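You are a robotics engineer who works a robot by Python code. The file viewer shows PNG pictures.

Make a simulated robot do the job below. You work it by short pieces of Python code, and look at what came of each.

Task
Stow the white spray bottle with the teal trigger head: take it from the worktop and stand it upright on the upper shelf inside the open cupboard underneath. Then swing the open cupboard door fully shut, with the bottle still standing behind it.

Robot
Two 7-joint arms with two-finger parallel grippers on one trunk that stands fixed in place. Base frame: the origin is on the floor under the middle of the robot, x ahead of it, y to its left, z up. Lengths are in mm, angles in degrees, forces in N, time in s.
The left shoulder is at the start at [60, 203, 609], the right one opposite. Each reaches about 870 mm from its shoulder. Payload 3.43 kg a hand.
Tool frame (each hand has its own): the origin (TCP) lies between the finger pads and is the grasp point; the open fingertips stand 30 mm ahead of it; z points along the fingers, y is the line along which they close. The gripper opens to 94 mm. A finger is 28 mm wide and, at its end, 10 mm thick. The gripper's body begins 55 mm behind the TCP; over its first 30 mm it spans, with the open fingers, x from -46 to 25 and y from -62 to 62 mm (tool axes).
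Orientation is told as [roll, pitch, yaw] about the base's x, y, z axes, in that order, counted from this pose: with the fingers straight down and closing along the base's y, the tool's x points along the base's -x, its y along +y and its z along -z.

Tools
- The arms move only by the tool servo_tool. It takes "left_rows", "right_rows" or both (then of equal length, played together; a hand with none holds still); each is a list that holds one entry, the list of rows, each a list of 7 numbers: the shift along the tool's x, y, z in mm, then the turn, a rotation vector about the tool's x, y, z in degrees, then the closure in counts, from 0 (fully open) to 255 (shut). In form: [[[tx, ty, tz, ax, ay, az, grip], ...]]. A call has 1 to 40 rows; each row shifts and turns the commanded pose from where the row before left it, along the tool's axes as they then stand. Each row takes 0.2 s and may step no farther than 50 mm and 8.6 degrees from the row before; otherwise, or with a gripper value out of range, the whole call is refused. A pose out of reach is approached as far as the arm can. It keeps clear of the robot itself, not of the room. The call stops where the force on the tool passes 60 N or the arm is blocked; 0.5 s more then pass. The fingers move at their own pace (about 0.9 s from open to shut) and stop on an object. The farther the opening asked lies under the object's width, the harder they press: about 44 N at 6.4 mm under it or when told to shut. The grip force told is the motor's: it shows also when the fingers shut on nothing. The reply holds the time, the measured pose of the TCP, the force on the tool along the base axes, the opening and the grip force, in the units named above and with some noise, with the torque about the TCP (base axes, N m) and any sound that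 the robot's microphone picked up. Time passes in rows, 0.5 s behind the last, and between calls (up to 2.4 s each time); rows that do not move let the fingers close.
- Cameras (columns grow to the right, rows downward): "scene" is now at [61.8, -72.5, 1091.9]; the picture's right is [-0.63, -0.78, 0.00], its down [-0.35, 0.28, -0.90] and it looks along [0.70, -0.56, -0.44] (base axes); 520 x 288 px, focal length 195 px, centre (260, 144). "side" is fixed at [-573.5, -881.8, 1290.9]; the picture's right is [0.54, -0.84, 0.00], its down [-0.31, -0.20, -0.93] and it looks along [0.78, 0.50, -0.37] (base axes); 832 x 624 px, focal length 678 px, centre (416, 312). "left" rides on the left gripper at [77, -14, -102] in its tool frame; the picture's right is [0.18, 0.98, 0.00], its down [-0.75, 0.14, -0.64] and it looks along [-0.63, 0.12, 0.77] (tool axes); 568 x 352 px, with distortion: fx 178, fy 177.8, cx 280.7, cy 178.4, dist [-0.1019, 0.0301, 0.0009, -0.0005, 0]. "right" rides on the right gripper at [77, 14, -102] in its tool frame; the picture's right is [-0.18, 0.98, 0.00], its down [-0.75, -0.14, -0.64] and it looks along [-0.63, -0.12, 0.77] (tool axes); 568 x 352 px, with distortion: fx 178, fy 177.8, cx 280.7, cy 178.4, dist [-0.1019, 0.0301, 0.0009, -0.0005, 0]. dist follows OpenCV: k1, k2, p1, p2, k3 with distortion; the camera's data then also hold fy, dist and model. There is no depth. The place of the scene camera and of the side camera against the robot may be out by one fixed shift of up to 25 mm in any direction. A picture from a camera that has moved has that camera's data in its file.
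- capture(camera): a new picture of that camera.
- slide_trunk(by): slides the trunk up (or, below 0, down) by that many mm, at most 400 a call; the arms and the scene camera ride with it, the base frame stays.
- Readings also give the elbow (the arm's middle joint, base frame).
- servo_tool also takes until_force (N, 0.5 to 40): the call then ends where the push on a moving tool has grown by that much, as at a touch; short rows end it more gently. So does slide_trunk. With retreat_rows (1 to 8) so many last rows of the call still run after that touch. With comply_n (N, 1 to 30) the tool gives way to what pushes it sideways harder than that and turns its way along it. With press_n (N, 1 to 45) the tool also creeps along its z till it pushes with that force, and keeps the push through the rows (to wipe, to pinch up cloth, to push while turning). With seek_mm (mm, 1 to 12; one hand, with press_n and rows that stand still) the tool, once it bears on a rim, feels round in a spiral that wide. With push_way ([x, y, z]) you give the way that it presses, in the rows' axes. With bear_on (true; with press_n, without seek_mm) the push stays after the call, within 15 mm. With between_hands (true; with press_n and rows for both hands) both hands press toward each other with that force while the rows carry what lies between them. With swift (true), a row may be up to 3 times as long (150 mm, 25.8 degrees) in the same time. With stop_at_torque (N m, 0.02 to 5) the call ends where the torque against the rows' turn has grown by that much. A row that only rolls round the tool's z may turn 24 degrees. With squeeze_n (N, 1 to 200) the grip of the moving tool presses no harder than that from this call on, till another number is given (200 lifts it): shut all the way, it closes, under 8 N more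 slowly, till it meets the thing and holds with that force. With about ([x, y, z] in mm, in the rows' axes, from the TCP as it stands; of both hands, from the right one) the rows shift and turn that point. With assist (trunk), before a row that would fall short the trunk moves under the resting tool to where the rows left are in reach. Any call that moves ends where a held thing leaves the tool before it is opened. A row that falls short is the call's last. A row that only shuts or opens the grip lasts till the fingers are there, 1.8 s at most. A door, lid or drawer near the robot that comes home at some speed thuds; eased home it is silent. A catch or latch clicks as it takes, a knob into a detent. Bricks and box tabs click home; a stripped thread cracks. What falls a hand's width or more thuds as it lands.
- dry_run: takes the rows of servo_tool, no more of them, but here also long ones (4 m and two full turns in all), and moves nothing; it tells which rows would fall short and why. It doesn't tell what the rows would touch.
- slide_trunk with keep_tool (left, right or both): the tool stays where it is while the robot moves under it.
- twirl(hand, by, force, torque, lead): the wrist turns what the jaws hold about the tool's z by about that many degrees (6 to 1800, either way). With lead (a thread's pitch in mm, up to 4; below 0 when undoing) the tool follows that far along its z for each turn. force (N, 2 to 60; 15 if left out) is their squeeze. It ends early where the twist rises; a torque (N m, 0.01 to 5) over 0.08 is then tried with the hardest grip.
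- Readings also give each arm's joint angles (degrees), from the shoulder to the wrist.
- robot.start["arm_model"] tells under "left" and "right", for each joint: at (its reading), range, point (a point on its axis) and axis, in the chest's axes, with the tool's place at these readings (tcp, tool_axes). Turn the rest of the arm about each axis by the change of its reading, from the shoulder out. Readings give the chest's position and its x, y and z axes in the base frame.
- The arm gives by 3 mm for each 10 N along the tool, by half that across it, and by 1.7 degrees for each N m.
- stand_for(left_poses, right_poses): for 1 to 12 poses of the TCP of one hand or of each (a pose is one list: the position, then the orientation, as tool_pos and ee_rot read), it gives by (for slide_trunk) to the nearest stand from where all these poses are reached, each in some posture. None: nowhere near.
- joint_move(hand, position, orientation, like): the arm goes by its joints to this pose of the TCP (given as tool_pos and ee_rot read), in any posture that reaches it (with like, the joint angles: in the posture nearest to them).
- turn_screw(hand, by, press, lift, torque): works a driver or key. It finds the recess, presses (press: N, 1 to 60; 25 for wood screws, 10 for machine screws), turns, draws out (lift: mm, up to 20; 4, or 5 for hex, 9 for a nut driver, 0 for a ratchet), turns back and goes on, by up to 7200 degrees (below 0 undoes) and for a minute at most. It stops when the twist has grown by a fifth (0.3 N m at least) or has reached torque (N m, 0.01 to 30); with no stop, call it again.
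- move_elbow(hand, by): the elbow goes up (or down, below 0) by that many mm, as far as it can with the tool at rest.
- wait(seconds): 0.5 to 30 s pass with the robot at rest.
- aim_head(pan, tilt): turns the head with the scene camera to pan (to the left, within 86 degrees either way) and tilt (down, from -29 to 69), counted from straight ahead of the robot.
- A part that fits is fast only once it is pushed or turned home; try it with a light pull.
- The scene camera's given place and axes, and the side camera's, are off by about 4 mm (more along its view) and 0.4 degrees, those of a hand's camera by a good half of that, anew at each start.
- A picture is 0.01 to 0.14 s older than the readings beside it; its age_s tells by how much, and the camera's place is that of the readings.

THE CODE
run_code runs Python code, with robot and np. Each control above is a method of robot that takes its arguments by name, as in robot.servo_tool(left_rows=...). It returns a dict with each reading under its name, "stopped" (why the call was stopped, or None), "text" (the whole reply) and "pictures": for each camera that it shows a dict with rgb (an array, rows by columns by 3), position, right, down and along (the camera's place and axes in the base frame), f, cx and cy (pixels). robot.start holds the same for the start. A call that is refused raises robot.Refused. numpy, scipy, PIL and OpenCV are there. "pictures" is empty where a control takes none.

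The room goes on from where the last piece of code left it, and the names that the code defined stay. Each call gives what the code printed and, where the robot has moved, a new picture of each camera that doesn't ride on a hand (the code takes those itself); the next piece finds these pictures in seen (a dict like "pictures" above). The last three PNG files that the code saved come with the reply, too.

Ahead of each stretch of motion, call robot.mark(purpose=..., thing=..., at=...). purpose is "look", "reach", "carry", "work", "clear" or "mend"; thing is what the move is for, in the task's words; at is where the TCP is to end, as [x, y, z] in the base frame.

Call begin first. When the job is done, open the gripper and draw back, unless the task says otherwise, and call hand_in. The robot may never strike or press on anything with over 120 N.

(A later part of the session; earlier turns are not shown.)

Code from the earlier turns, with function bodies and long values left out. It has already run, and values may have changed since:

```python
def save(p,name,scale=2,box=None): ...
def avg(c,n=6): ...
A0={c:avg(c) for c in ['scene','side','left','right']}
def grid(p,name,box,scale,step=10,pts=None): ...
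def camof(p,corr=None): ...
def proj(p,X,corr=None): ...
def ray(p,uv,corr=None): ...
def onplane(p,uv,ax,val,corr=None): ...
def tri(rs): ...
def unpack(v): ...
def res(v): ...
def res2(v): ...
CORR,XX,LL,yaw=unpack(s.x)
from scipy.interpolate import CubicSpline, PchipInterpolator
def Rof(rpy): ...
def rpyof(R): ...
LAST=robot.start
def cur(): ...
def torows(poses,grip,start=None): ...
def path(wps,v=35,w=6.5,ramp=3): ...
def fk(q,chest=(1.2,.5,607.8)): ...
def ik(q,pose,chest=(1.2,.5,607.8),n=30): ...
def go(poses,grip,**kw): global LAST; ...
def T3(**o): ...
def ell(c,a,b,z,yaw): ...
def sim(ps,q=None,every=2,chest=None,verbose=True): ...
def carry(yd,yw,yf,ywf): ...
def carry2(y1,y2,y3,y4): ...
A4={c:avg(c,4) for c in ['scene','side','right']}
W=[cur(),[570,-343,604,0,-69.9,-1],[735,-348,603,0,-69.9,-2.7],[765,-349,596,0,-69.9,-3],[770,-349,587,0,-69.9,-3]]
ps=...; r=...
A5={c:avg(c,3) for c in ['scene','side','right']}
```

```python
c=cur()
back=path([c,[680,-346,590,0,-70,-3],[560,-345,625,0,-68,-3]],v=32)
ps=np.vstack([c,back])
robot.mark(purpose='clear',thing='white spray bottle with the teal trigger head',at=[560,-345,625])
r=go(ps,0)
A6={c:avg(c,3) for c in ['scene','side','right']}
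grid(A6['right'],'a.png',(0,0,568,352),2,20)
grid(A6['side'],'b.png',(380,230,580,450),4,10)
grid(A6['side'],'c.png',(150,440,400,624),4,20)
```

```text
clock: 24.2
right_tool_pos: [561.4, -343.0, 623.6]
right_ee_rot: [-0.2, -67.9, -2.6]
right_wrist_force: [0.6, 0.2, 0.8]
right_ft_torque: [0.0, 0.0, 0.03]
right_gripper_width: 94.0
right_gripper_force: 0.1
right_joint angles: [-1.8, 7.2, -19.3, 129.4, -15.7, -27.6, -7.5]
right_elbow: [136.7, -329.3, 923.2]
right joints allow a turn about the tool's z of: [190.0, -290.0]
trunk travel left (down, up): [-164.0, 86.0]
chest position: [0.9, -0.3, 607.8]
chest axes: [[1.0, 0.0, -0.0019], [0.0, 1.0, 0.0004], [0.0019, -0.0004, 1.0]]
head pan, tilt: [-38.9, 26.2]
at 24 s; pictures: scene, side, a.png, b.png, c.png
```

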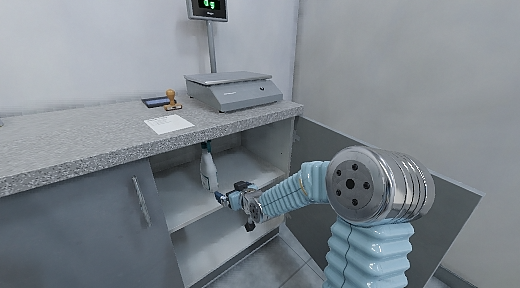

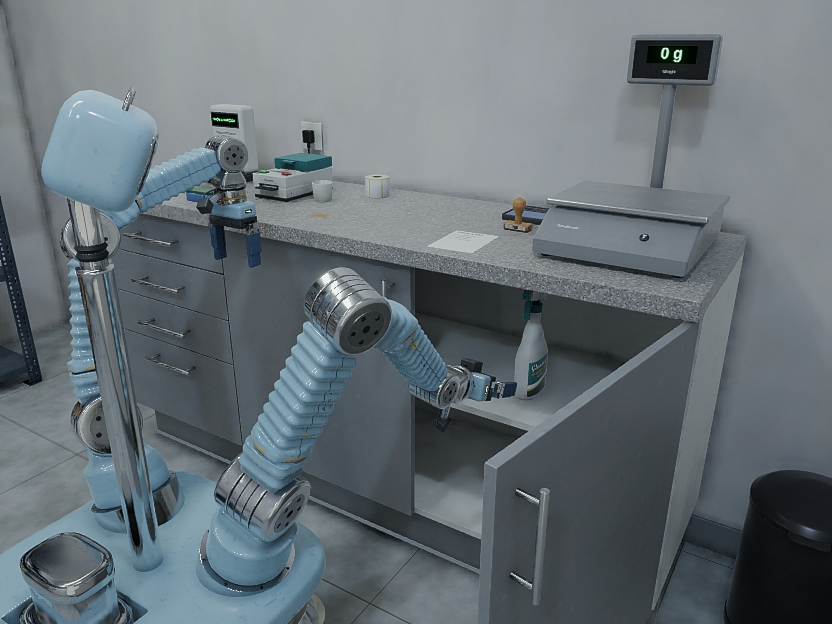

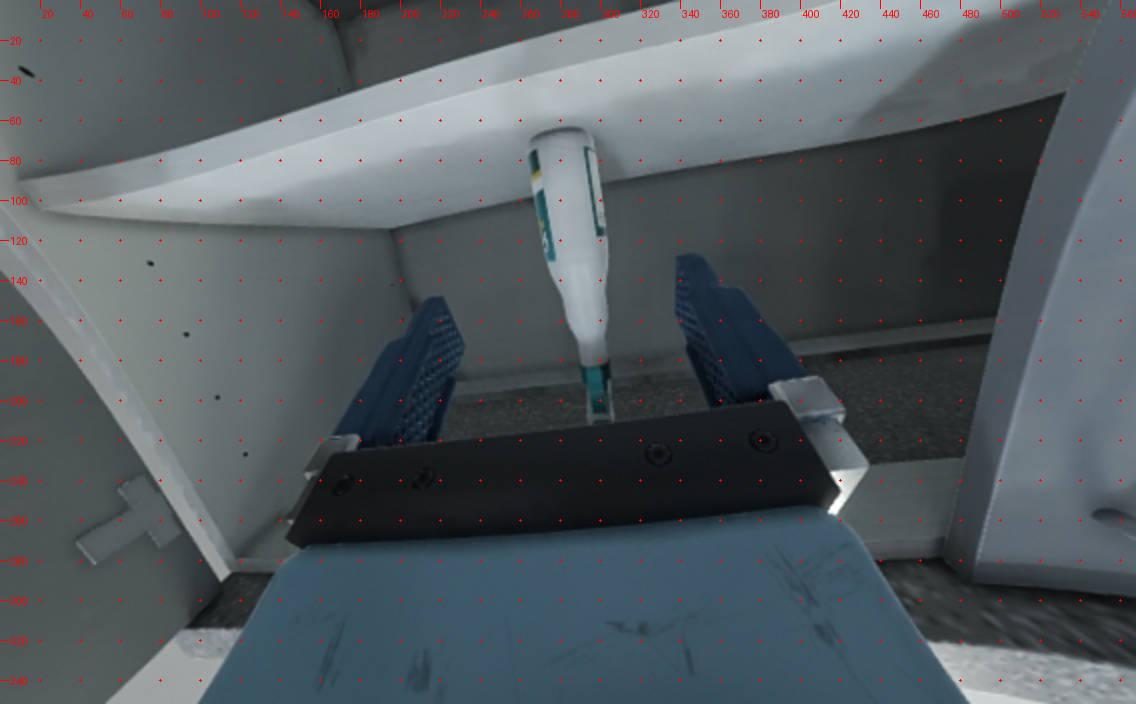

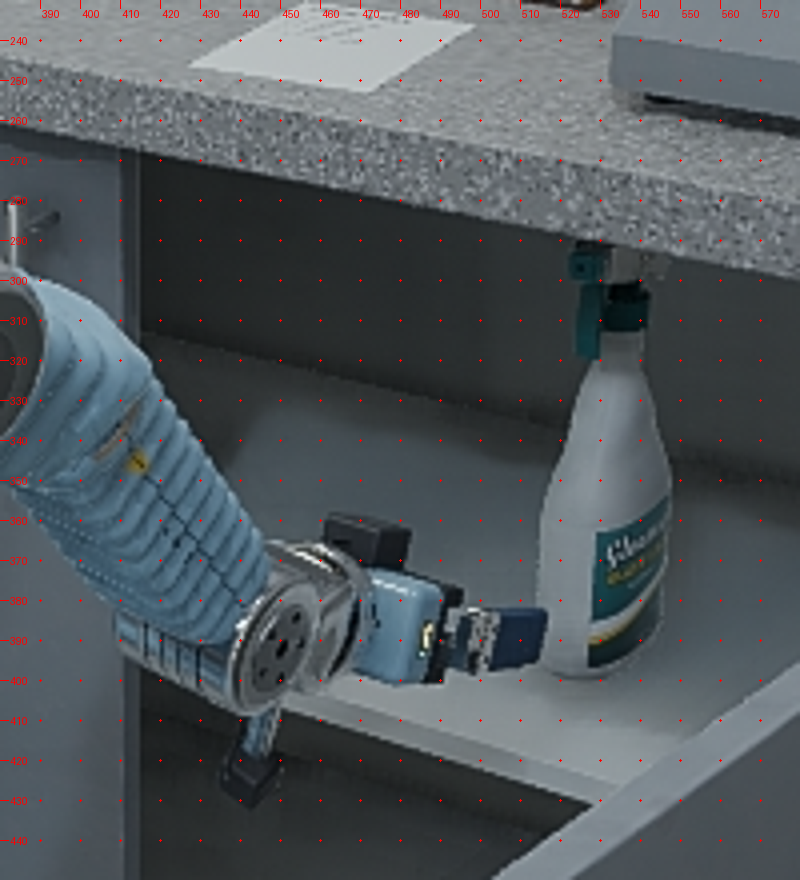

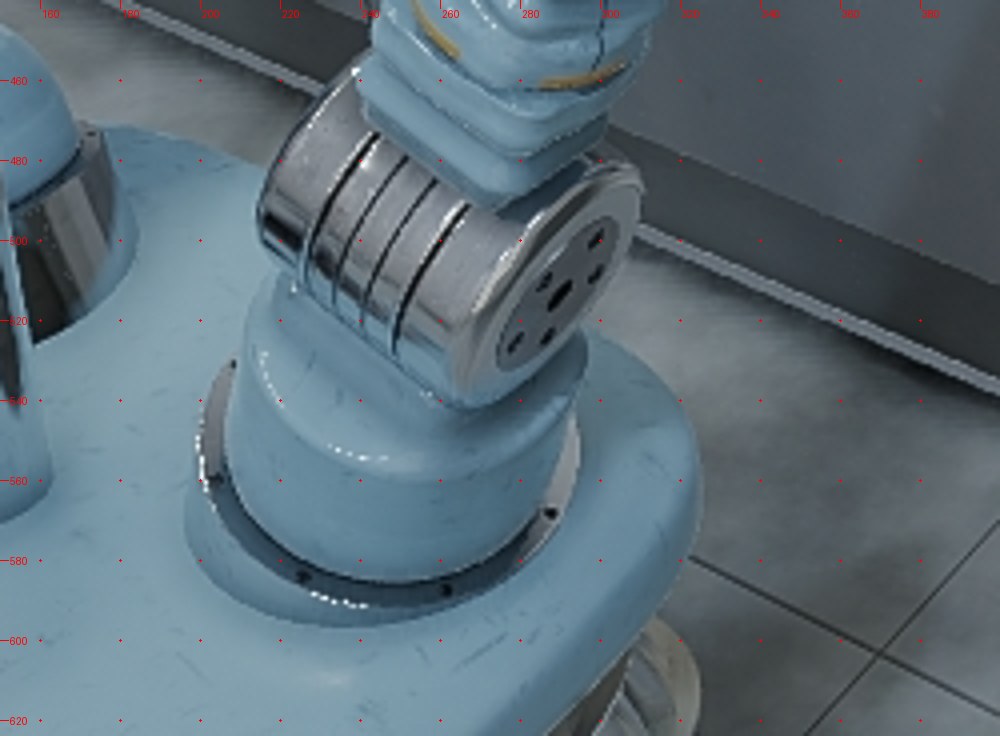

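```python
H=np.array([618.,-720.])
for uv,z in [((324,560),440),((318,538),440),((322,615),130)]:
    X=onplane(A6['side'],uv,2,z,CORR['side']); print('robot body',X,np.linalg.norm(X[:2]-H))
X=onplane(A0['right'],(300,7),2,80,CORR['right']); print('wheel',X,np.linalg.norm(X[:2]-H))
def er(t): t=np.radians(t); return np.array([-np.sin(t),np.cos(t)])
def nn(t): t=np.radians(t); return np.array([-np.cos(t),-np.sin(t)])
def boxp(x,y,z,n=6): return np.array([[a,b,c] for a in np.linspace(*x,3) for b in np.linspace(*y,3) for c in np.linspace(*z,n)])
FING=np.vstack([boxp((-14,14),(-10,10),(8,30)),boxp((-14,14),(-17,17),(-45,8),20)])
BODY=np.vstack([boxp((-46,25),(-62,62),(-85,-55)),boxp((-55,35),(-62,62),(-130,-85)),boxp((57,100),(-6,34),(-125,-82)),boxp((-45,45),(-45,45),(-240,-130))])
def world(p,Pt): return Pt@Rof(p[3:]).T+p[:3]
def dbox(Pt,lo_,hi_): return np.linalg.norm(np.maximum(0,np.maximum(np.array(lo_)-Pt,Pt-np.array(hi_))),axis=1).min()
def dloc(Pt,t): return np.stack([(Pt[:,:2]-H)@er(t),(Pt[:,:2]-H)@nn(t),Pt[:,2]],1)
def ddoor(Pt,t): return dbox(dloc(Pt,t),[0,-18,155],[594,0,830])
def dhandle(Pt,t): return dbox(dloc(Pt,t),[542,0,620],[556,47,793])
def dwork(Pt): return dbox(Pt,[586,-722,833],[1090,1000,871])
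def doorpose(t,gap=0,rr=450):
    u=np.clip((80-t)/80,0,1)
    pitch=float(PchipInterpolator([0,.4,.88,1],[-10,-22,-57,-58])(u)); yaw=float(PchipInterpolator([0,.5,.9,1],[-55,-28,-7,-6])(u))
    z=float(PchipInterpolator([0,.5,.9,1],[812,800,781,780])(u))
    p=np.r_[H+rr*er(t),z,0,pitch,yaw]
    tip=dloc(world(p,np.array([[0,0,25.]])),t)[0]; p[:2]+=(rr-tip[0])*er(t)
    L=dloc(world(p,FING),t); m=L[L[:,2]<=831,1].min()
    p[:2]+=(gap-m)*nn(t); return p
hook=doorpose(80,10)
print(hook)
WT=[cur(),[490,-365,690,0,-58,-8],[380,-470,830,0,-38,-27],[250,-580,888,0,-25,-45],[hook[0]+6,hook[1]+4,884,0,-17,-54],[hook[0],hook[1]-4,850,0,-13,-55],hook]
pt=path(WT)
def arm(q):
    Pp=fk(q,LAST['chest position'])[0]
    return np.vstack([np.linspace(Pp[i],Pp[i+1],15) for i in range(1,5)])
Q=sim(pt,verbose=False)
for p,q in zip(pt,Q): print(p,q,'fing %.0f body %.0f arm %.0f work %.0f'%(ddoor(world(p,FING),80),ddoor(world(p,BODY),80),ddoor(arm(q),80),dwork(world(p,np.vstack([BODY,FING])))))
ts=np.linspace(80,0,17); pa=np.array([doorpose(t) for t in ts]); Q2=sim(pa,q=Q[-1],verbose=False)
for t,p,q in zip(ts,pa,Q2): print(t,p,q,'body %.0f arm %.0f armahead %.0f handle %.0f work %.0f'%(ddoor(world(p,BODY),t),ddoor(arm(q),t),min(ddoor(arm(q),t-d) for d in (5,10,20,30)),dhandle(world(p,np.vstack([BODY,FING])),t),dwork(world(p,np.vstack([BODY,FING])))))
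print(len(pt),robot.dry_run(right_rows=[torows(np.vstack([pt,pa[1:]]),255)])['text'])
```

```text
robot body [ 138.8 -252.5  440. ] 669.4663175958008
robot body [ 176.4 -207.5  440. ] 676.4881112094363
robot body [ 265.8 -122.6  130. ] 693.5095823562556
wheel [ 261.9 -102.2   80. ] 713.0870066929529
[ 165.9 -675.   812.     0.   -10.   -55. ]
[ 555.5 -344.   628.7   -0.2  -67.1   -2.9] [ -2.3   6.2 -19.4 129.5 -14.5 -25.8  -8.5] fing 319 body 264 arm 291 work 147
[ 541.3 -347.1  641.    -0.1  -65.3   -3.8] [ -3.8   2.2 -19.9 130.3  -9.9 -20.8 -13. ] fing 314 body 260 arm 287 work 142
[ 519.3 -353.3  660.8   -0.1  -62.3   -5.3] [ -3.7  -3.9 -18.  130.7   5.6 -12.9 -28.3] fing 305 body 254 arm 282 work 138
[ 496.2 -362.2  683.5   -0.   -59.    -7.4] [ 18.6  -9.5   3.8 129.9  37.5  -4.7 -57.6] fing 294 body 245 arm 292 work 133
[ 475.3 -373.4  707.3    0.   -55.5   -9.8] [ 56.3 -18.   34.2 127.6  46.    8.5 -60.4] fing 281 body 236 arm 298 work 132
[ 457.4 -387.5  731.9    0.   -52.2  -12.5] [ 68.5 -25.3  39.4 123.7  41.4  20.3 -52.2] fing 264 body 220 arm 290 work 134
[ 441.2 -403.7  756.5    0.   -48.9  -15.5] [ 75.3 -29.8  39.8 118.9  37.6  30.4 -46.1] fing 244 body 202 arm 284 work 139
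[ 425.4 -421.5  780.2    0.   -45.7  -18.6] [ 80.4 -32.2  39.  113.4  34.   39.3 -41.3] fing 223 body 184 arm 280 work 143
[ 408.8 -440.6  802.3    0.   -42.5  -21.9] [ 84.6 -33.   37.9 107.6  30.8  47.3 -37.3] fing 201 body 167 arm 278 work 151
[ 390.1 -460.4  822.     0.   -39.4  -25.3] [ 88.1 -32.8  36.6 101.9  27.8  54.5 -34.1] fing 177 body 151 arm 277 work 167
[ 368.3 -480.2  838.1    0.   -36.5  -28.8] [ 91.  -31.9  35.   96.7  25.3  60.8 -31.8] fing 154 body 137 arm 275 work 188
[ 345.1 -499.4  853.     0.   -34.   -32.2] [ 93.5 -30.6  33.1  91.8  23.1  66.5 -30.1] fing 132 body 126 arm 274 work 209
[ 321.  -518.6  866.5    0.   -31.6  -35.6] [ 95.8 -28.7  31.4  86.8  21.1  71.6 -28.7] fing 109 body 118 arm 274 work 230
[ 296.4 -538.5  877.7    0.   -29.4  -39. ] [ 98.  -26.3  29.9  81.7  19.1  76.3 -27.6] fing 88 body 112 arm 274 work 252
[ 271.6 -559.7  885.4    0.   -27.1  -42.3] [100.2 -23.3  28.9  76.6  17.   80.6 -26.6] fing 67 body 107 arm 271 work 274
[ 247.3 -582.7  888.     0.   -24.7  -45.3] [102.5 -19.7  28.5  71.7  14.7  84.1 -25.8] fing 47 body 102 arm 265 work 294
[ 224.5 -607.4  887.8    0.   -22.8  -48. ] [104.5 -15.4  28.6  66.6  12.3  86.9 -25.1] fing 30 body 99 arm 257 work 313
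[ 202.7 -633.   887.1    0.   -21.1  -50.4] [106.1 -10.5  29.6  60.5   9.2  89.9 -24. ] fing 24 body 100 arm 248 work 332
[ 181.4 -658.9  885.6    0.   -19.   -52.8] [106.8  -4.   32.2  52.3   3.8  94.2 -21.6] fing 23 body 100 arm 233 work 349
[ 167.4 -676.9  868.6    0.   -14.8  -54.7] [105.2   1.8  34.9  47.5  -3.2  98.  -18.8] fing 25 body 86 arm 209 work 356
[ 165.9 -678.8  838.6    0.   -12.   -55. ] [106.    0.9  34.2  54.   -3.   94.7 -19.2] fing 17 body 59 arm 192 work 351
[ 165.9 -676.8  819.6    0.   -10.5  -55. ] [106.5  -0.1  33.7  58.8  -2.4  92.2 -19.6] fing 12 body 41 arm 180 work 349
[ 165.9 -675.   812.     0.   -10.   -55. ] [106.8  -0.7  33.4  60.9  -2.   91.  -19.8] fing 10 body 33 arm 175 work 348
80.0 [ 167.6 -665.2  812.     0.   -10.   -55. ] [107.5  -3.   32.7  63.8  -0.3  90.  -20.5] body 32 arm 178 armahead 102 handle 69 work 347
75.0 [ 173.3 -626.1  811.2    0.   -10.9  -51.6] [108.3 -11.8  28.4  74.4   6.9  86.6 -27.1] body 31 arm 179 armahead 121 handle 69 work 342
70.0 [ 182.6 -586.8  810.1    0.   -12.3  -48.2] [106.4 -19.6  24.7  83.4  11.6  84.1 -32.2] body 29 arm 178 armahead 132 handle 69 work 335
65.0 [ 195.4 -548.   808.8    0.   -14.   -44.8] [103.5 -26.5  22.3  91.   14.9  82.1 -35.5] body 28 arm 175 armahead 150 handle 69 work 325
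60.0 [ 212.  -509.7  807.3    0.   -16.1  -41.4] [100.4 -32.7  21.4  97.5  17.6  80.5 -37.4] body 27 arm 172 armahead 167 handle 68 work 311
55.0 [ 232.5 -472.3  805.7    0.   -18.4  -38. ] [ 97.3 -38.4  21.9 102.8  20.3  78.9 -38. ] body 22 arm 166 armahead 164 handle 63 work 295
50.0 [ 254.6 -439.1  803.9    0.   -21.   -34.7] [ 94.4 -43.   23.3 106.7  23.   77.3 -38. ] body 15 arm 160 armahead 162 handle 57 work 277
45.0 [ 278.5 -409.2  802.     0.   -23.9  -31.3] [ 91.8 -46.8  25.5 109.9  26.1  75.1 -37.8] body 17 arm 155 armahead 166 handle 50 work 258
40.0 [ 305.  -380.9  800.     0.   -28.3  -28. ] [ 88.9 -50.2  27.9 113.1  30.1  71.2 -37.7] body 7 arm 153 armahead 175 handle 43 work 239
35.0 [ 334.1 -354.8  797.4    0.   -33.8  -24.4] [ 85.9 -52.8  30.8 116.3  35.   65.7 -38.4] body 0 arm 157 armahead 188 handle 35 work 219
30.0 [ 363.6 -333.   794.1    0.   -39.8  -20.4] [ 82.8 -53.8  34.  119.4  40.5  58.6 -40.5] body 13 arm 164 armahead 200 handle 27 work 198
25.0 [ 395.6 -314.2  790.4    0.   -45.7  -16.4] [ 80.  -52.9  38.2 121.9  46.5  50.5 -43.7] body 15 arm 174 armahead 215 handle 18 work 166
20.0 [ 430.  -298.4  786.7    0.   -50.9  -12.6] [ 78.1 -49.8  43.3 123.   52.5  41.9 -47.9] body 29 arm 187 armahead 230 handle 9 work 134
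15.0 [ 466.7 -285.9  783.6    0.   -54.8   -9.6] [ 77.9 -45.   49.7 122.2  57.6  33.8 -52. ] body 34 arm 200 armahead 242 handle 15 work 102
10.0 [ 505.  -276.6  781.5    0.   -56.9   -7.5] [ 81.3 -40.1  57.6 118.9  60.4  28.  -54.2] body 41 arm 208 armahead 250 handle 27 work 73
5.0 [ 544.4 -270.5  780.5    0.   -57.7   -6.5] [ 88.7 -37.1  66.9 113.6  61.   25.3 -53.5] body 47 arm 213 armahead 253 handle 35 work 52
0.0 [ 584.3 -267.8  780.     0.   -58.    -6. ] [ 98.6 -36.4  76.5 107.   61.2  24.8 -52. ] body 53 arm 215 armahead 254 handle 41 work 17
23 every row is in reach
at 24 s; pictures: scene, side
```

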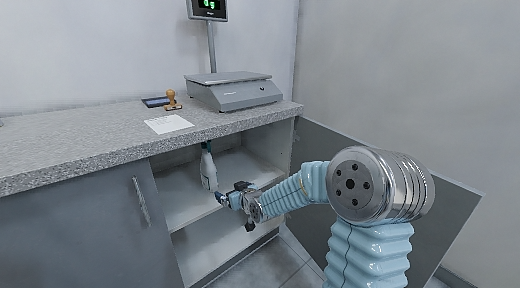

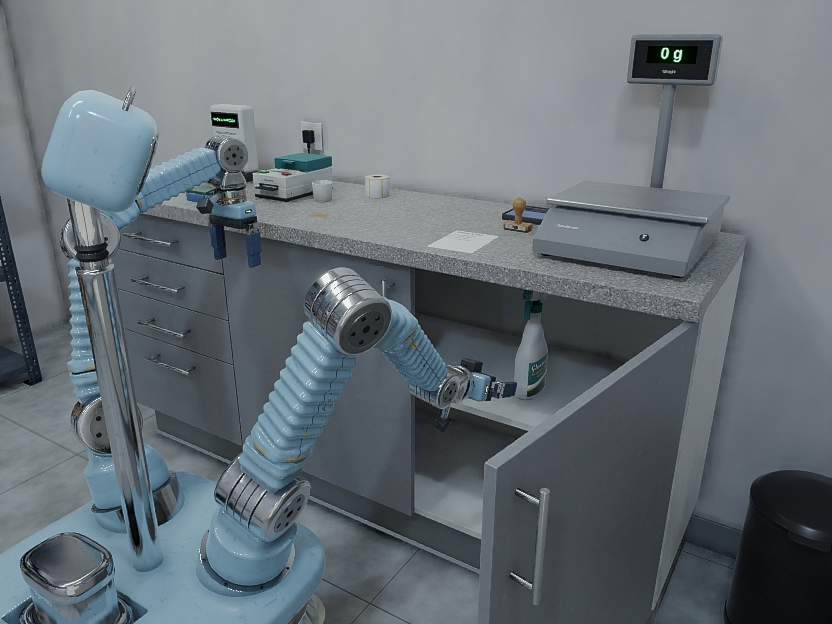

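```python
def doorpose(t,gap=0,rr=445):
    u=np.clip((80-t)/80,0,1)
    pitch=float(PchipInterpolator([0,.35,.9,1],[-10,-15,-56,-58])(u)); yaw=float(PchipInterpolator([0,.45,.75,1],[-45,-10,0,0])(u))
    z=float(PchipInterpolator([0,.45,.9,1],[812,803,777,776])(u))
    p=np.r_[H+rr*er(t),z,0,pitch,yaw]
    tip=dloc(world(p,np.array([[0,0,25.]])),t)[0]; p[:2]+=(rr-tip[0])*er(t)
    L=dloc(world(p,FING),t); m=L[L[:,2]<=831,1].min()
    p[:2]+=(gap-m)*nn(t); return p
hook=doorpose(80,10)
def transit(a,b):
    return path([cur(),[490,-358,690,0,-58,a],[380,-460,830,0,-38,b],[252,-580,890,0,-25,-36],[hook[0]+6,hook[1]+4,886,0,-17,-44],[hook[0],hook[1]-4,850,0,-13,-45],hook])
best=None
for a in (-5,-3,-1,1):
    for b in (-10,-14,-18,-22):
        Q=sim(transit(a,b),verbose=False); tr=np.abs(np.diff(Q,axis=0)).sum(0)
        print(a,b,tr,Q[-1])
        if best is None or tr.sum()<best[0]: best=(tr.sum(),a,b)
print(best); pt=transit(*best[1:]); Q=sim(pt,verbose=False)
for p,q in list(zip(pt,Q))[::2]: print(p,q,'fing %.0f body %.0f arm %.0f work %.0f'%(ddoor(world(p,FING),80),ddoor(world(p,BODY),80),ddoor(arm(q),80),dwork(world(p,np.vstack([BODY,FING])))))
ts=np.linspace(80,0,17); pa=np.array([doorpose(t) for t in ts]); Q2=sim(pa,q=Q[-1],verbose=False)
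for t,p,q in zip(ts,pa,Q2): print(t,p,q,'body %.0f arm %.0f armahead %.0f handle %.0f work %.0f'%(ddoor(world(p,BODY),t),ddoor(arm(q),t),min(ddoor(arm(q),t-d) for d in (5,10,20,30)),dhandle(world(p,np.vstack([BODY,FING])),t),dwork(world(p,np.vstack([BODY,FING])))))
print(len(pt),robot.dry_run(right_rows=[torows(np.vstack([pt,pa[1:]]),255)])['text'])
```

```text
-5 -10 [ 79.3  58.1  64.5 101.8  65.9 133.7  62.7] [ 73.8   0.3   0.9  59.6  -1.   92.2 -29.5]
-5 -14 [ 80.1  59.6  65.8 101.7  63.5 133.7  60.6] [ 74.9   0.3   1.9  59.6  -1.   92.2 -29.5]
-5 -18 [ 81.2  61.6  67.5 101.7  61.4 133.7  59.2] [ 76.3   0.3   3.4  59.6  -1.   92.2 -29.5]
-5 -22 [ 82.6  64.   70.6 101.6  60.1 133.7  61.7] [ 77.9   0.3   5.   59.6  -1.   92.2 -29.5]
-3 -10 [ 57.7  54.1  57.7 101.5  51.  134.   49.7] [ 49.7   0.4 -23.5  59.6  -0.7  92.2 -29.6]
-3 -14 [ 59.5  54.9  60.1 101.5  48.9 133.9  49.5] [ 51.7   0.4 -21.4  59.6  -0.8  92.2 -29.6]
-3 -18 [ 61.3  55.8  64.  101.2  46.5 133.8  52.6] [ 54.1   0.3 -19.1  59.6  -0.8  92.2 -29.6]
-3 -22 [ 63.5  57.1  68.9 101.2  44.6 133.8  60.4] [ 56.6   0.3 -16.5  59.6  -0.8  92.2 -29.6]
-1 -10 [ 35.3  58.4  54.  100.8  48.4 134.6  38.5] [ 19.1   0.6 -54.6  59.5  -0.2  92.2 -30. ]
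-1 -14 [ 36.1  58.   57.8 100.7  46.8 134.5  37.2] [ 20.8   0.5 -52.9  59.5  -0.3  92.2 -29.9]
-1 -18 [ 37.   57.6  62.1 100.7  46.  134.4  44.7] [ 22.7   0.5 -51.   59.5  -0.3  92.2 -29.9]
-1 -22 [ 38.7  57.   66.7 100.7  47.8 134.3  53.7] [ 25.5   0.5 -48.1  59.6  -0.4  92.2 -29.9]
1 -10 [ 80.7  45.9  93.5 100.2  51.5 136.1  53.3] [-30.3 -12.7 -79.7  59.5 -23.2  95.1 -16.1]
1 -14 [ 79.7  45.4  97.2 100.1  50.6 136.   50.2] [-29.9 -12.3 -80.2  59.5 -22.3  94.8 -16.6]
1 -18 [ 79.5  45.  101.8 100.1  51.7 136.   54. ] [-29.4 -11.6 -80.9  59.5 -21.2  94.6 -17.2]
1 -22 [ 80.6  45.  107.2 100.1  54.7 135.9  62.5] [-28.8 -10.9 -81.8  59.5 -19.9  94.3 -18. ]
(np.float64(469.8385096551417), -1, -10)
[ 555.4 -343.4  628.7   -0.2  -67.1   -2.3] [ -1.9   6.2 -19.2 129.5 -16.1 -25.6  -7.4] fing 319 body 263 arm 290 work 147
[ 518.7 -349.5  661.4   -0.1  -62.2   -1.3] [ -2.7  -4.2 -18.6 130.1 -17.7 -10.9  -8.1] fing 306 body 249 arm 278 work 141
[ 473.9 -365.6  709.1    0.   -55.3   -1.2] [ -1.3 -15.1 -14.9 126.3 -17.5  10.8  -9.2] fing 282 body 225 arm 270 work 141
[ 439.2 -395.   759.     0.   -48.5   -3.3] [ -0.3 -20.3 -13.  117.  -17.5  31.3  -9.2] fing 249 body 195 arm 261 work 142
[ 406.4 -432.4  804.7    0.   -42.1   -6.9] [  1.1 -21.4 -12.6 105.4 -17.5  49.1  -9.9] fing 209 body 163 arm 255 work 154
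[ 365.9 -473.   840.     0.   -36.2  -12. ] [  3.4 -21.2 -13.5  94.4 -18.1  63.8 -10.7] fing 164 body 128 arm 255 work 190
[ 320.3 -513.9  868.5    0.   -31.5  -21.8] [  7.4 -20.5 -13.9  84.8 -20.4  74.9  -7.8] fing 120 body 110 arm 263 work 236
[ 273.1 -558.3  887.4    0.   -27.1  -32.4] [ 11.1 -18.1 -17.5  74.8 -21.5  83.9  -6.7] fing 72 body 104 arm 262 work 280
[ 227.5 -607.9  889.8    0.   -22.8  -38.8] [ 13.  -13.5 -28.   64.2 -17.7  90.  -13. ] fing 31 body 101 arm 246 work 316
[ 185.  -660.3  887.6    0.   -18.8  -43. ] [ 17.3  -1.9 -50.   48.6  -0.5  97.1 -27.6] fing 25 body 102 arm 227 work 350
[ 170.4 -679.2  838.7    0.   -12.   -45. ] [ 22.2   3.2 -56.4  52.2   5.2  96.3 -32.5] fing 16 body 59 arm 190 work 349
[ 170.4 -675.4  812.     0.   -10.   -45. ] [ 19.1   0.6 -54.6  59.5  -0.2  92.2 -30. ] fing 10 body 35 arm 174 work 346
80.0 [ 172.1 -665.6  812.     0.   -10.   -45. ] [ 16.1  -2.7 -52.   62.5  -5.2  91.3 -26.3] body 32 arm 176 armahead 110 handle 74 work 344
75.0 [ 178.4 -625.5  811.7    0.   -10.2  -38.7] [ 12.2 -12.7 -40.4  72.5 -16.9  90.5 -20.7] body 33 arm 172 armahead 142 handle 75 work 340
70.0 [ 188.5 -585.5  811.     0.   -10.8  -32.7] [ 11.6 -19.2 -31.2  80.8 -21.7  90.1 -17.4] body 33 arm 162 armahead 157 handle 77 work 334
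65.0 [ 202.6 -545.8  809.9    0.   -11.7  -27.2] [ 11.1 -23.7 -24.   87.8 -23.4  89.6 -14.7] body 33 arm 157 armahead 160 handle 77 work 324
60.0 [ 218.4 -511.1  808.5    0.   -12.8  -22.2] [ 10.  -26.4 -18.7  93.  -23.6  88.6 -12.8] body 33 arm 157 armahead 167 handle 74 work 314
55.0 [ 236.7 -478.5  806.9    0.   -14.2  -17.8] [  8.8 -28.  -14.2  97.2 -23.   87.1 -10.8] body 26 arm 162 armahead 167 handle 70 work 301
50.0 [ 258.2 -447.   805.2    0.   -15.7  -13.9] [  7.3 -28.4 -10.2 100.5 -22.1  85.   -8.5] body 21 arm 167 armahead 169 handle 66 work 284
45.0 [ 282.4 -416.9  803.4    0.   -18.9  -10.6] [  5.8 -28.6  -6.5 103.8 -21.2  80.8  -5.9] body 17 arm 169 armahead 187 handle 58 work 267
40.0 [ 308.8 -389.   801.     0.   -23.5   -7.7] [  4.1 -28.5  -3.6 107.2 -20.5  74.7  -3.4] body 14 arm 178 armahead 201 handle 51 work 249
35.0 [ 336.2 -364.6  797.4    0.   -29.1   -4.8] [  2.5 -28.3  -1.7 110.7 -20.1  66.8  -1.7] body 21 arm 179 armahead 208 handle 42 work 229
30.0 [ 366.  -342.7  792.9    0.   -35.2   -2.4] [  1.1 -27.3  -0.4 114.1 -20.2  57.5  -0.2] body 21 arm 184 armahead 217 handle 32 work 199
25.0 [ 398.2 -323.6  788.2    0.   -41.3   -0.7] [  0.4 -25.3   0.7 116.9 -21.   47.4   1.9] body 31 arm 190 armahead 227 handle 24 work 168
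20.0 [ 432.6 -307.3  783.7    0.   -47.     0. ] [  1.2 -22.1   2.5 118.8 -23.2  37.3   5.4] body 32 arm 197 armahead 236 handle 25 work 136
15.0 [ 468.9 -294.   780.     0.   -51.8    0. ] [  3.8 -17.6   5.7 119.1 -27.3  28.4  10.9] body 38 arm 204 armahead 244 handle 32 work 104
10.0 [ 506.8 -284.1  777.5    0.   -55.1    0. ] [  7.7 -12.1  10.1 117.1 -33.4  22.2  17.7] body 45 arm 210 armahead 249 handle 38 work 77
5.0 [ 545.7 -277.8  776.5    0.   -56.9    0. ] [ 10.8  -5.9  14.2 112.7 -40.9  19.8  25.2] body 51 arm 213 armahead 251 handle 43 work 55
0.0 [ 585.1 -275.   776.     0.   -58.     0. ] [ 11.5   0.6  16.  106.8 -47.6  19.7  30.9] body 57 arm 214 armahead 251 handle 49 work 23
23 every row is in reach
at 24 s; pictures: scene, side
```

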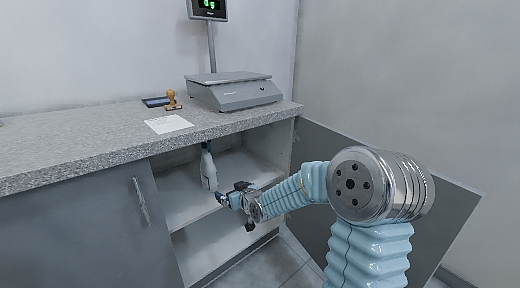

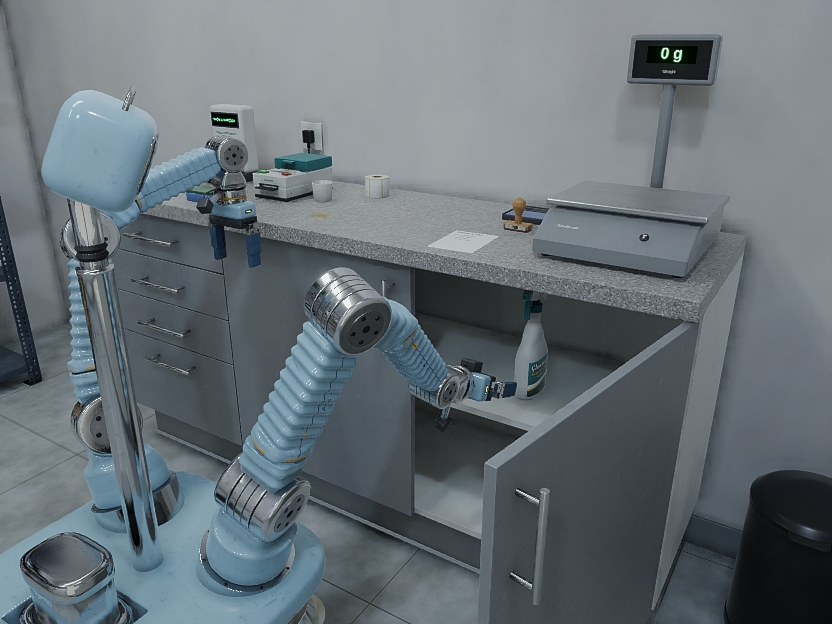

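```python
robot.mark(purpose='reach',thing='open cupboard door',at=[float(v) for v in hook[:3]])
pt=transit(-1,-12)
r=go(pt,255)
A7={c:avg(c,3) for c in ['scene','side','right']}
DP=np.array([np.r_[H+rr*er(80)+o*nn(80),830] for rr in (300,380,445,520,594) for o in (0,-18)])
grid(A7['right'],'a.png',(0,0,568,352),2,20,pts=proj(A7['right'],DP,CORR['right']))
grid(A7['side'],'b.png',(440,280,680,520),4,10,pts=proj(A7['side'],DP,CORR['side']))
```

```text
clock: 29.2
right_tool_pos: [167.4, -675.3, 811.3]
right_ee_rot: [0.1, -10.1, -45.3]
right_wrist_force: [-0.1, 0.2, 0.0]
right_ft_torque: [0.02, 0.03, 0.04]
right_gripper_width: 0.0
right_gripper_force: 31.5
right_joint angles: [27.4, 0.0, -46.7, 59.6, -0.3, 92.3, -30.1]
right_elbow: [70.5, -351.2, 919.1]
right joints allow a turn about the tool's z of: [200.0, -140.0]
trunk travel left (down, up): [-164.0, 86.0]
chest position: [0.6, -0.7, 607.8]
chest axes: [[1.0, 0.0, -0.0013], [0.0, 1.0, 0.001], [0.0013, -0.001, 1.0]]
head pan, tilt: [-38.9, 26.2]
at 29 s; pictures: scene, side, a.png, b.png
```

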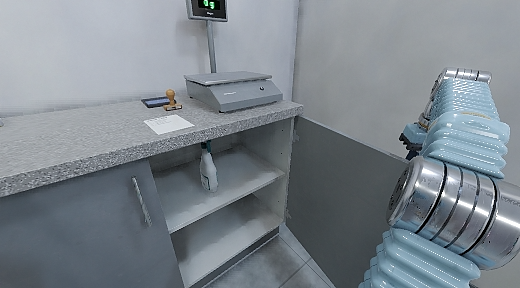

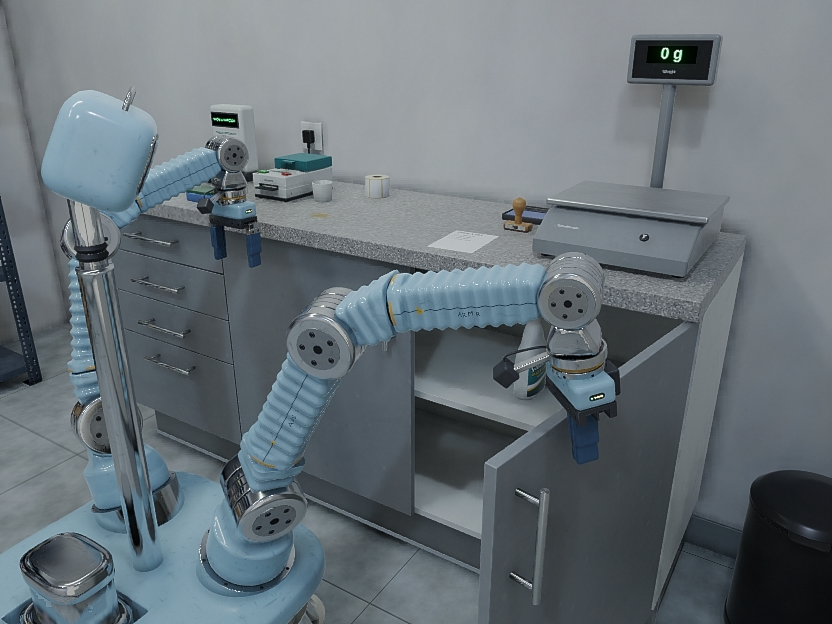

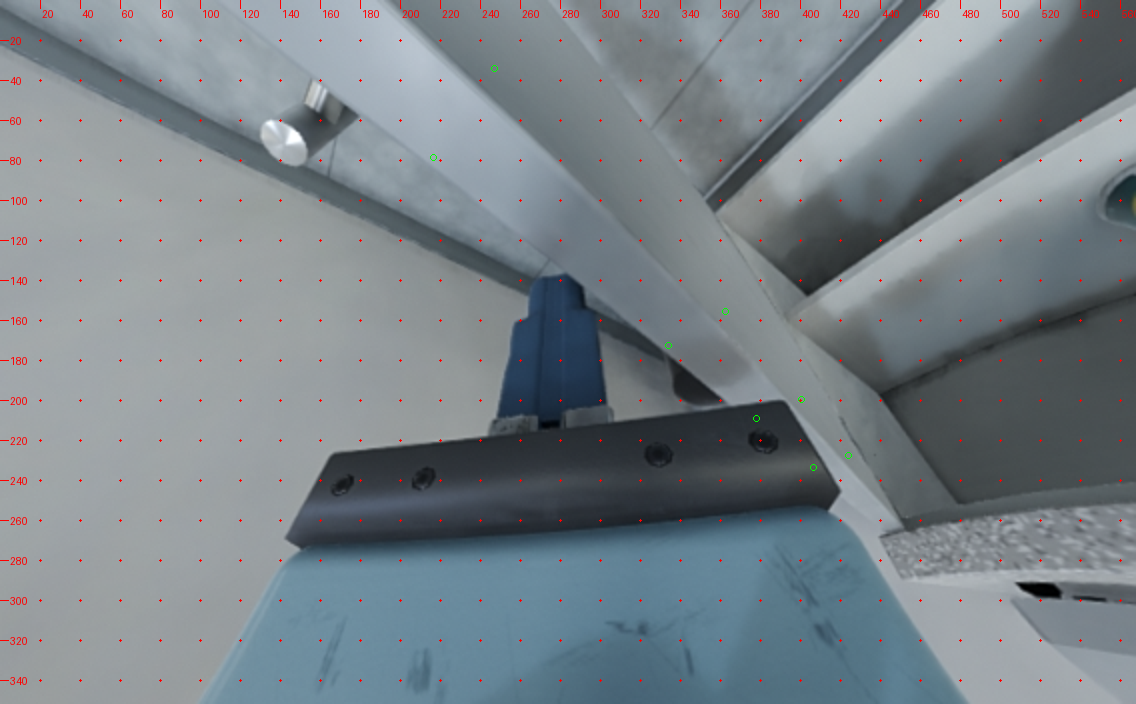

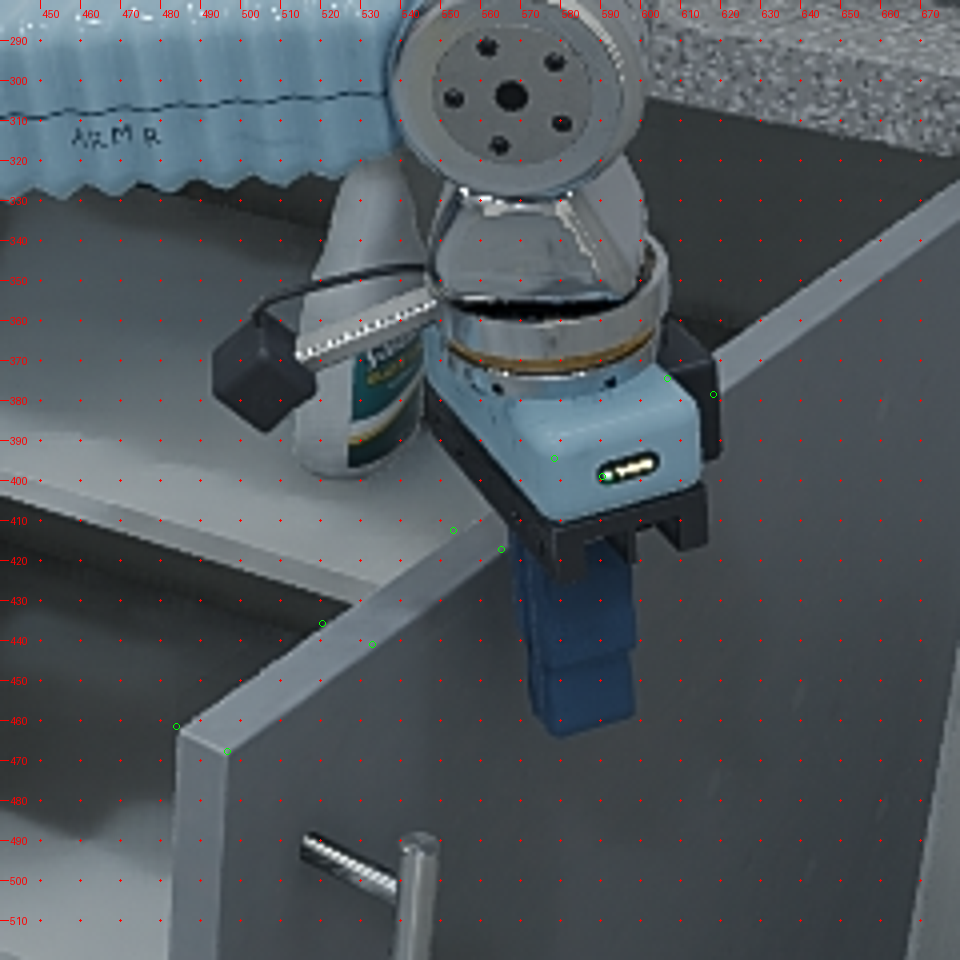

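```python
def doorpose(t,gap=0,rr=445):
    u=np.clip((80-t)/80,0,1)
    pitch=float(PchipInterpolator([0,.35,.9,1],[-10,-15,-56,-58])(u)); yaw=float(PchipInterpolator([0,.45,.75,1],[-45,-10,0,0])(u))
    z=float(PchipInterpolator([0,.45,.9,1],[812,807,777,776])(u))
    p=np.r_[H+rr*er(t),z,0,pitch,yaw]
    tip=dloc(world(p,np.array([[0,0,25.]])),t)[0]; p[:2]+=(rr-tip[0])*er(t)
    L=dloc(world(p,FING),t); m=L[L[:,2]<=831,1].min()
    p[:2]+=(gap-m)*nn(t); return p
n=40
sp=np.array([min(1,(i+1)/8,(n-i)/11) for i in range(n)]); ts=81.3-np.cumsum(sp)/sp.sum()*(81.3-3.0)
ps=np.array([doorpose(t) for t in ts]); print(ts)
print(robot.dry_run(right_rows=[torows(ps,255)])['text'])
robot.mark(purpose='work',thing='open cupboard door',at=[float(v) for v in doorpose(0)[:3]])
r=go(ps,255)
A8={c:avg(c,3) for c in ['scene','side','right']}
grid(A8['right'],'a.png',(0,0,568,352),2,20)
grid(A8['side'],'b.png',(340,230,720,624),2.5,20)
```

```text
[81.  80.4 79.4 78.2 76.6 74.8 72.6 70.1 67.6 65.1 62.7 60.2 57.7 55.2 52.7 50.2 47.7 45.3 42.8 40.3 37.8 35.3 32.8 30.3 27.9 25.4 22.9 20.4 17.9 15.4 13.2
 11.1  9.3  7.7  6.4  5.3  4.4  3.7  3.2  3. ]
every row is in reach
clock: 37.6
right_tool_pos: [560.4, -276.0, 778.3]
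right_ee_rot: [0.0, -57.1, -0.1]
right_wrist_force: [0.2, 0.1, 0.2]
right_ft_torque: [0.0, 0.01, 0.03]
right_gripper_width: 0.0
right_gripper_force: 31.9
right_joint angles: [22.1, -4.1, 25.7, 110.3, -41.0, 19.9, 25.7]
right_elbow: [74.1, -309.4, 936.6]
right joints allow a turn about the tool's z of: [240.0, -200.0]
trunk travel left (down, up): [-164.0, 86.0]
chest position: [0.9, -0.2, 607.8]
chest axes: [[1.0, 0.0, -0.0018], [0.0, 1.0, 0.0002], [0.0018, -0.0002, 1.0]]
head pan, tilt: [-38.9, 26.2]
heard: click
at 38 s; pictures: scene, side, a.png, b.png
```

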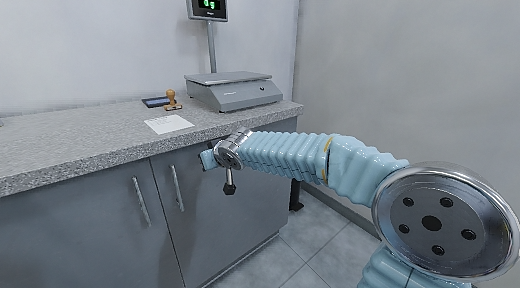

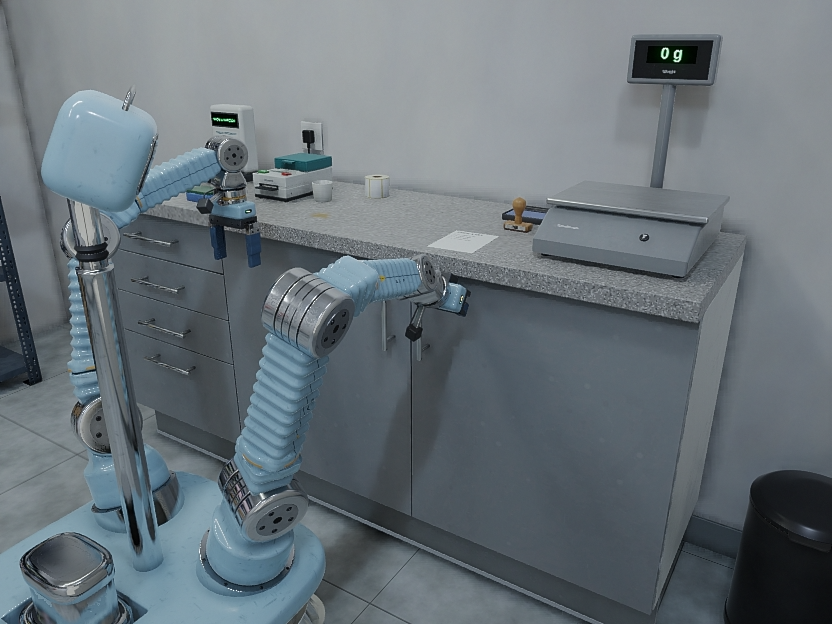

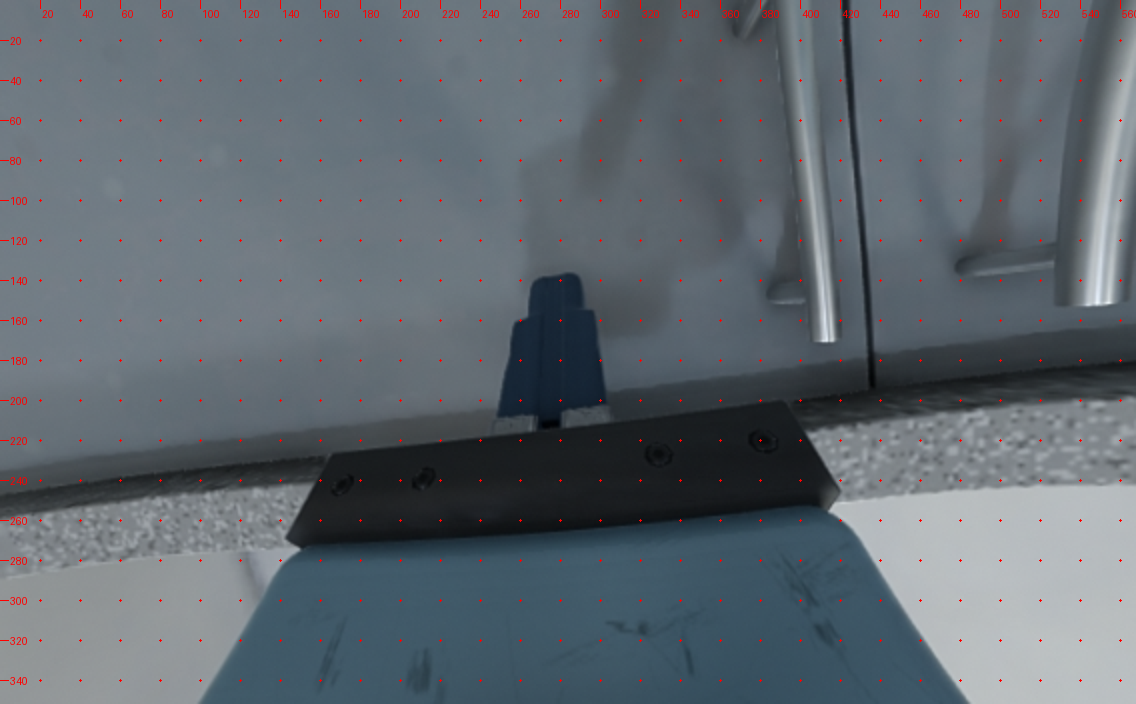

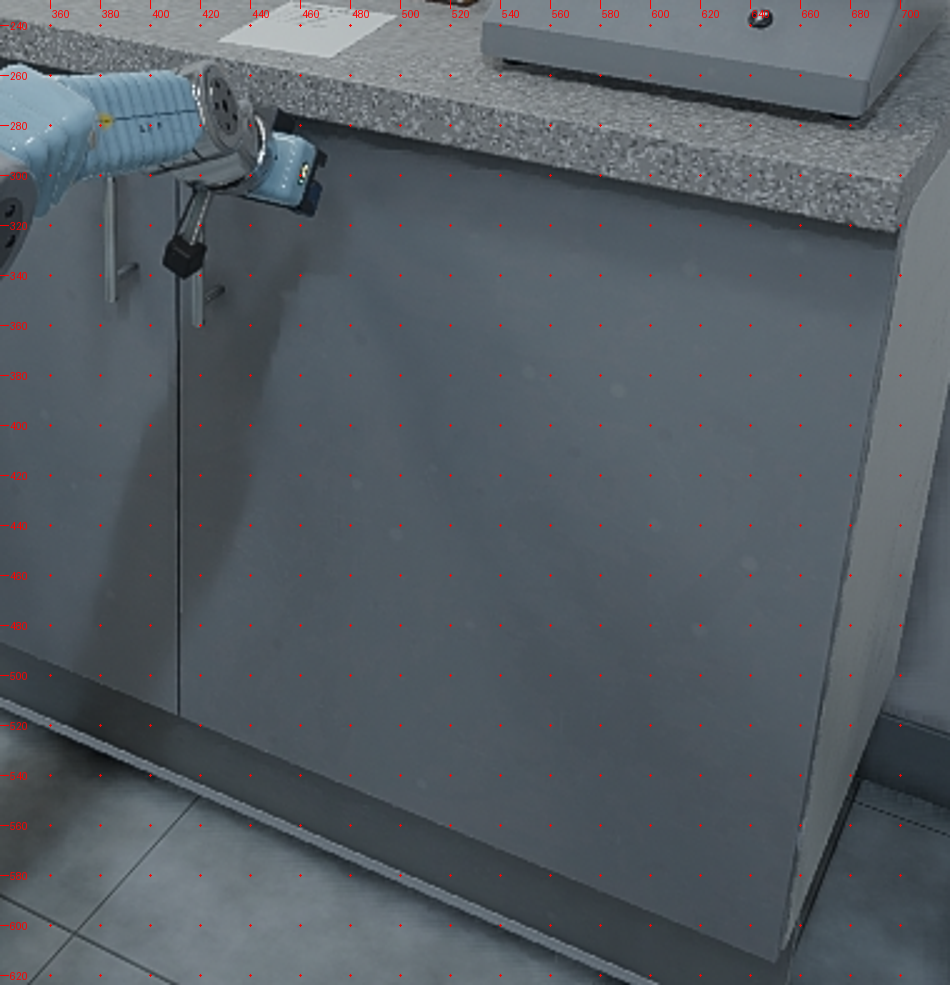

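```python
print('this door post',T3(right8=(369,16),side8=(428,345)), onplane(A8['right'],(385.5,146),2,772,CORR['right']))
print('other door post',T3(right8=(481,133),side0=(394,283.7),left0=(99,205)))
print('top edges at seam',onplane(A8['right'],(433,194),2,830,CORR['right']),onplane(A8['right'],(439,193.3),2,830,CORR['right']))
grid(A8['side'],'a.png',(380,485,445,545),12,10)
grid(A8['right'],'b.png',(390,150,490,220),9,10)
L8=avg('left',3); grid(L8,'c.png',(0,50,260,260),4,20)
```

```text
this door post (array([ 603.6, -178.8,  651.7]), [0.0, 0.0]) [ 732.6 -118.3  772. ]
other door post (array([617.9, -78.8, 771.5]), [1.2, 1.1, 0.1])
top edges at seam [ 629.1 -119.1  830. ] [ 628.7 -112.8  830. ]
at 38 s; pictures: a.png, b.png, c.png
```

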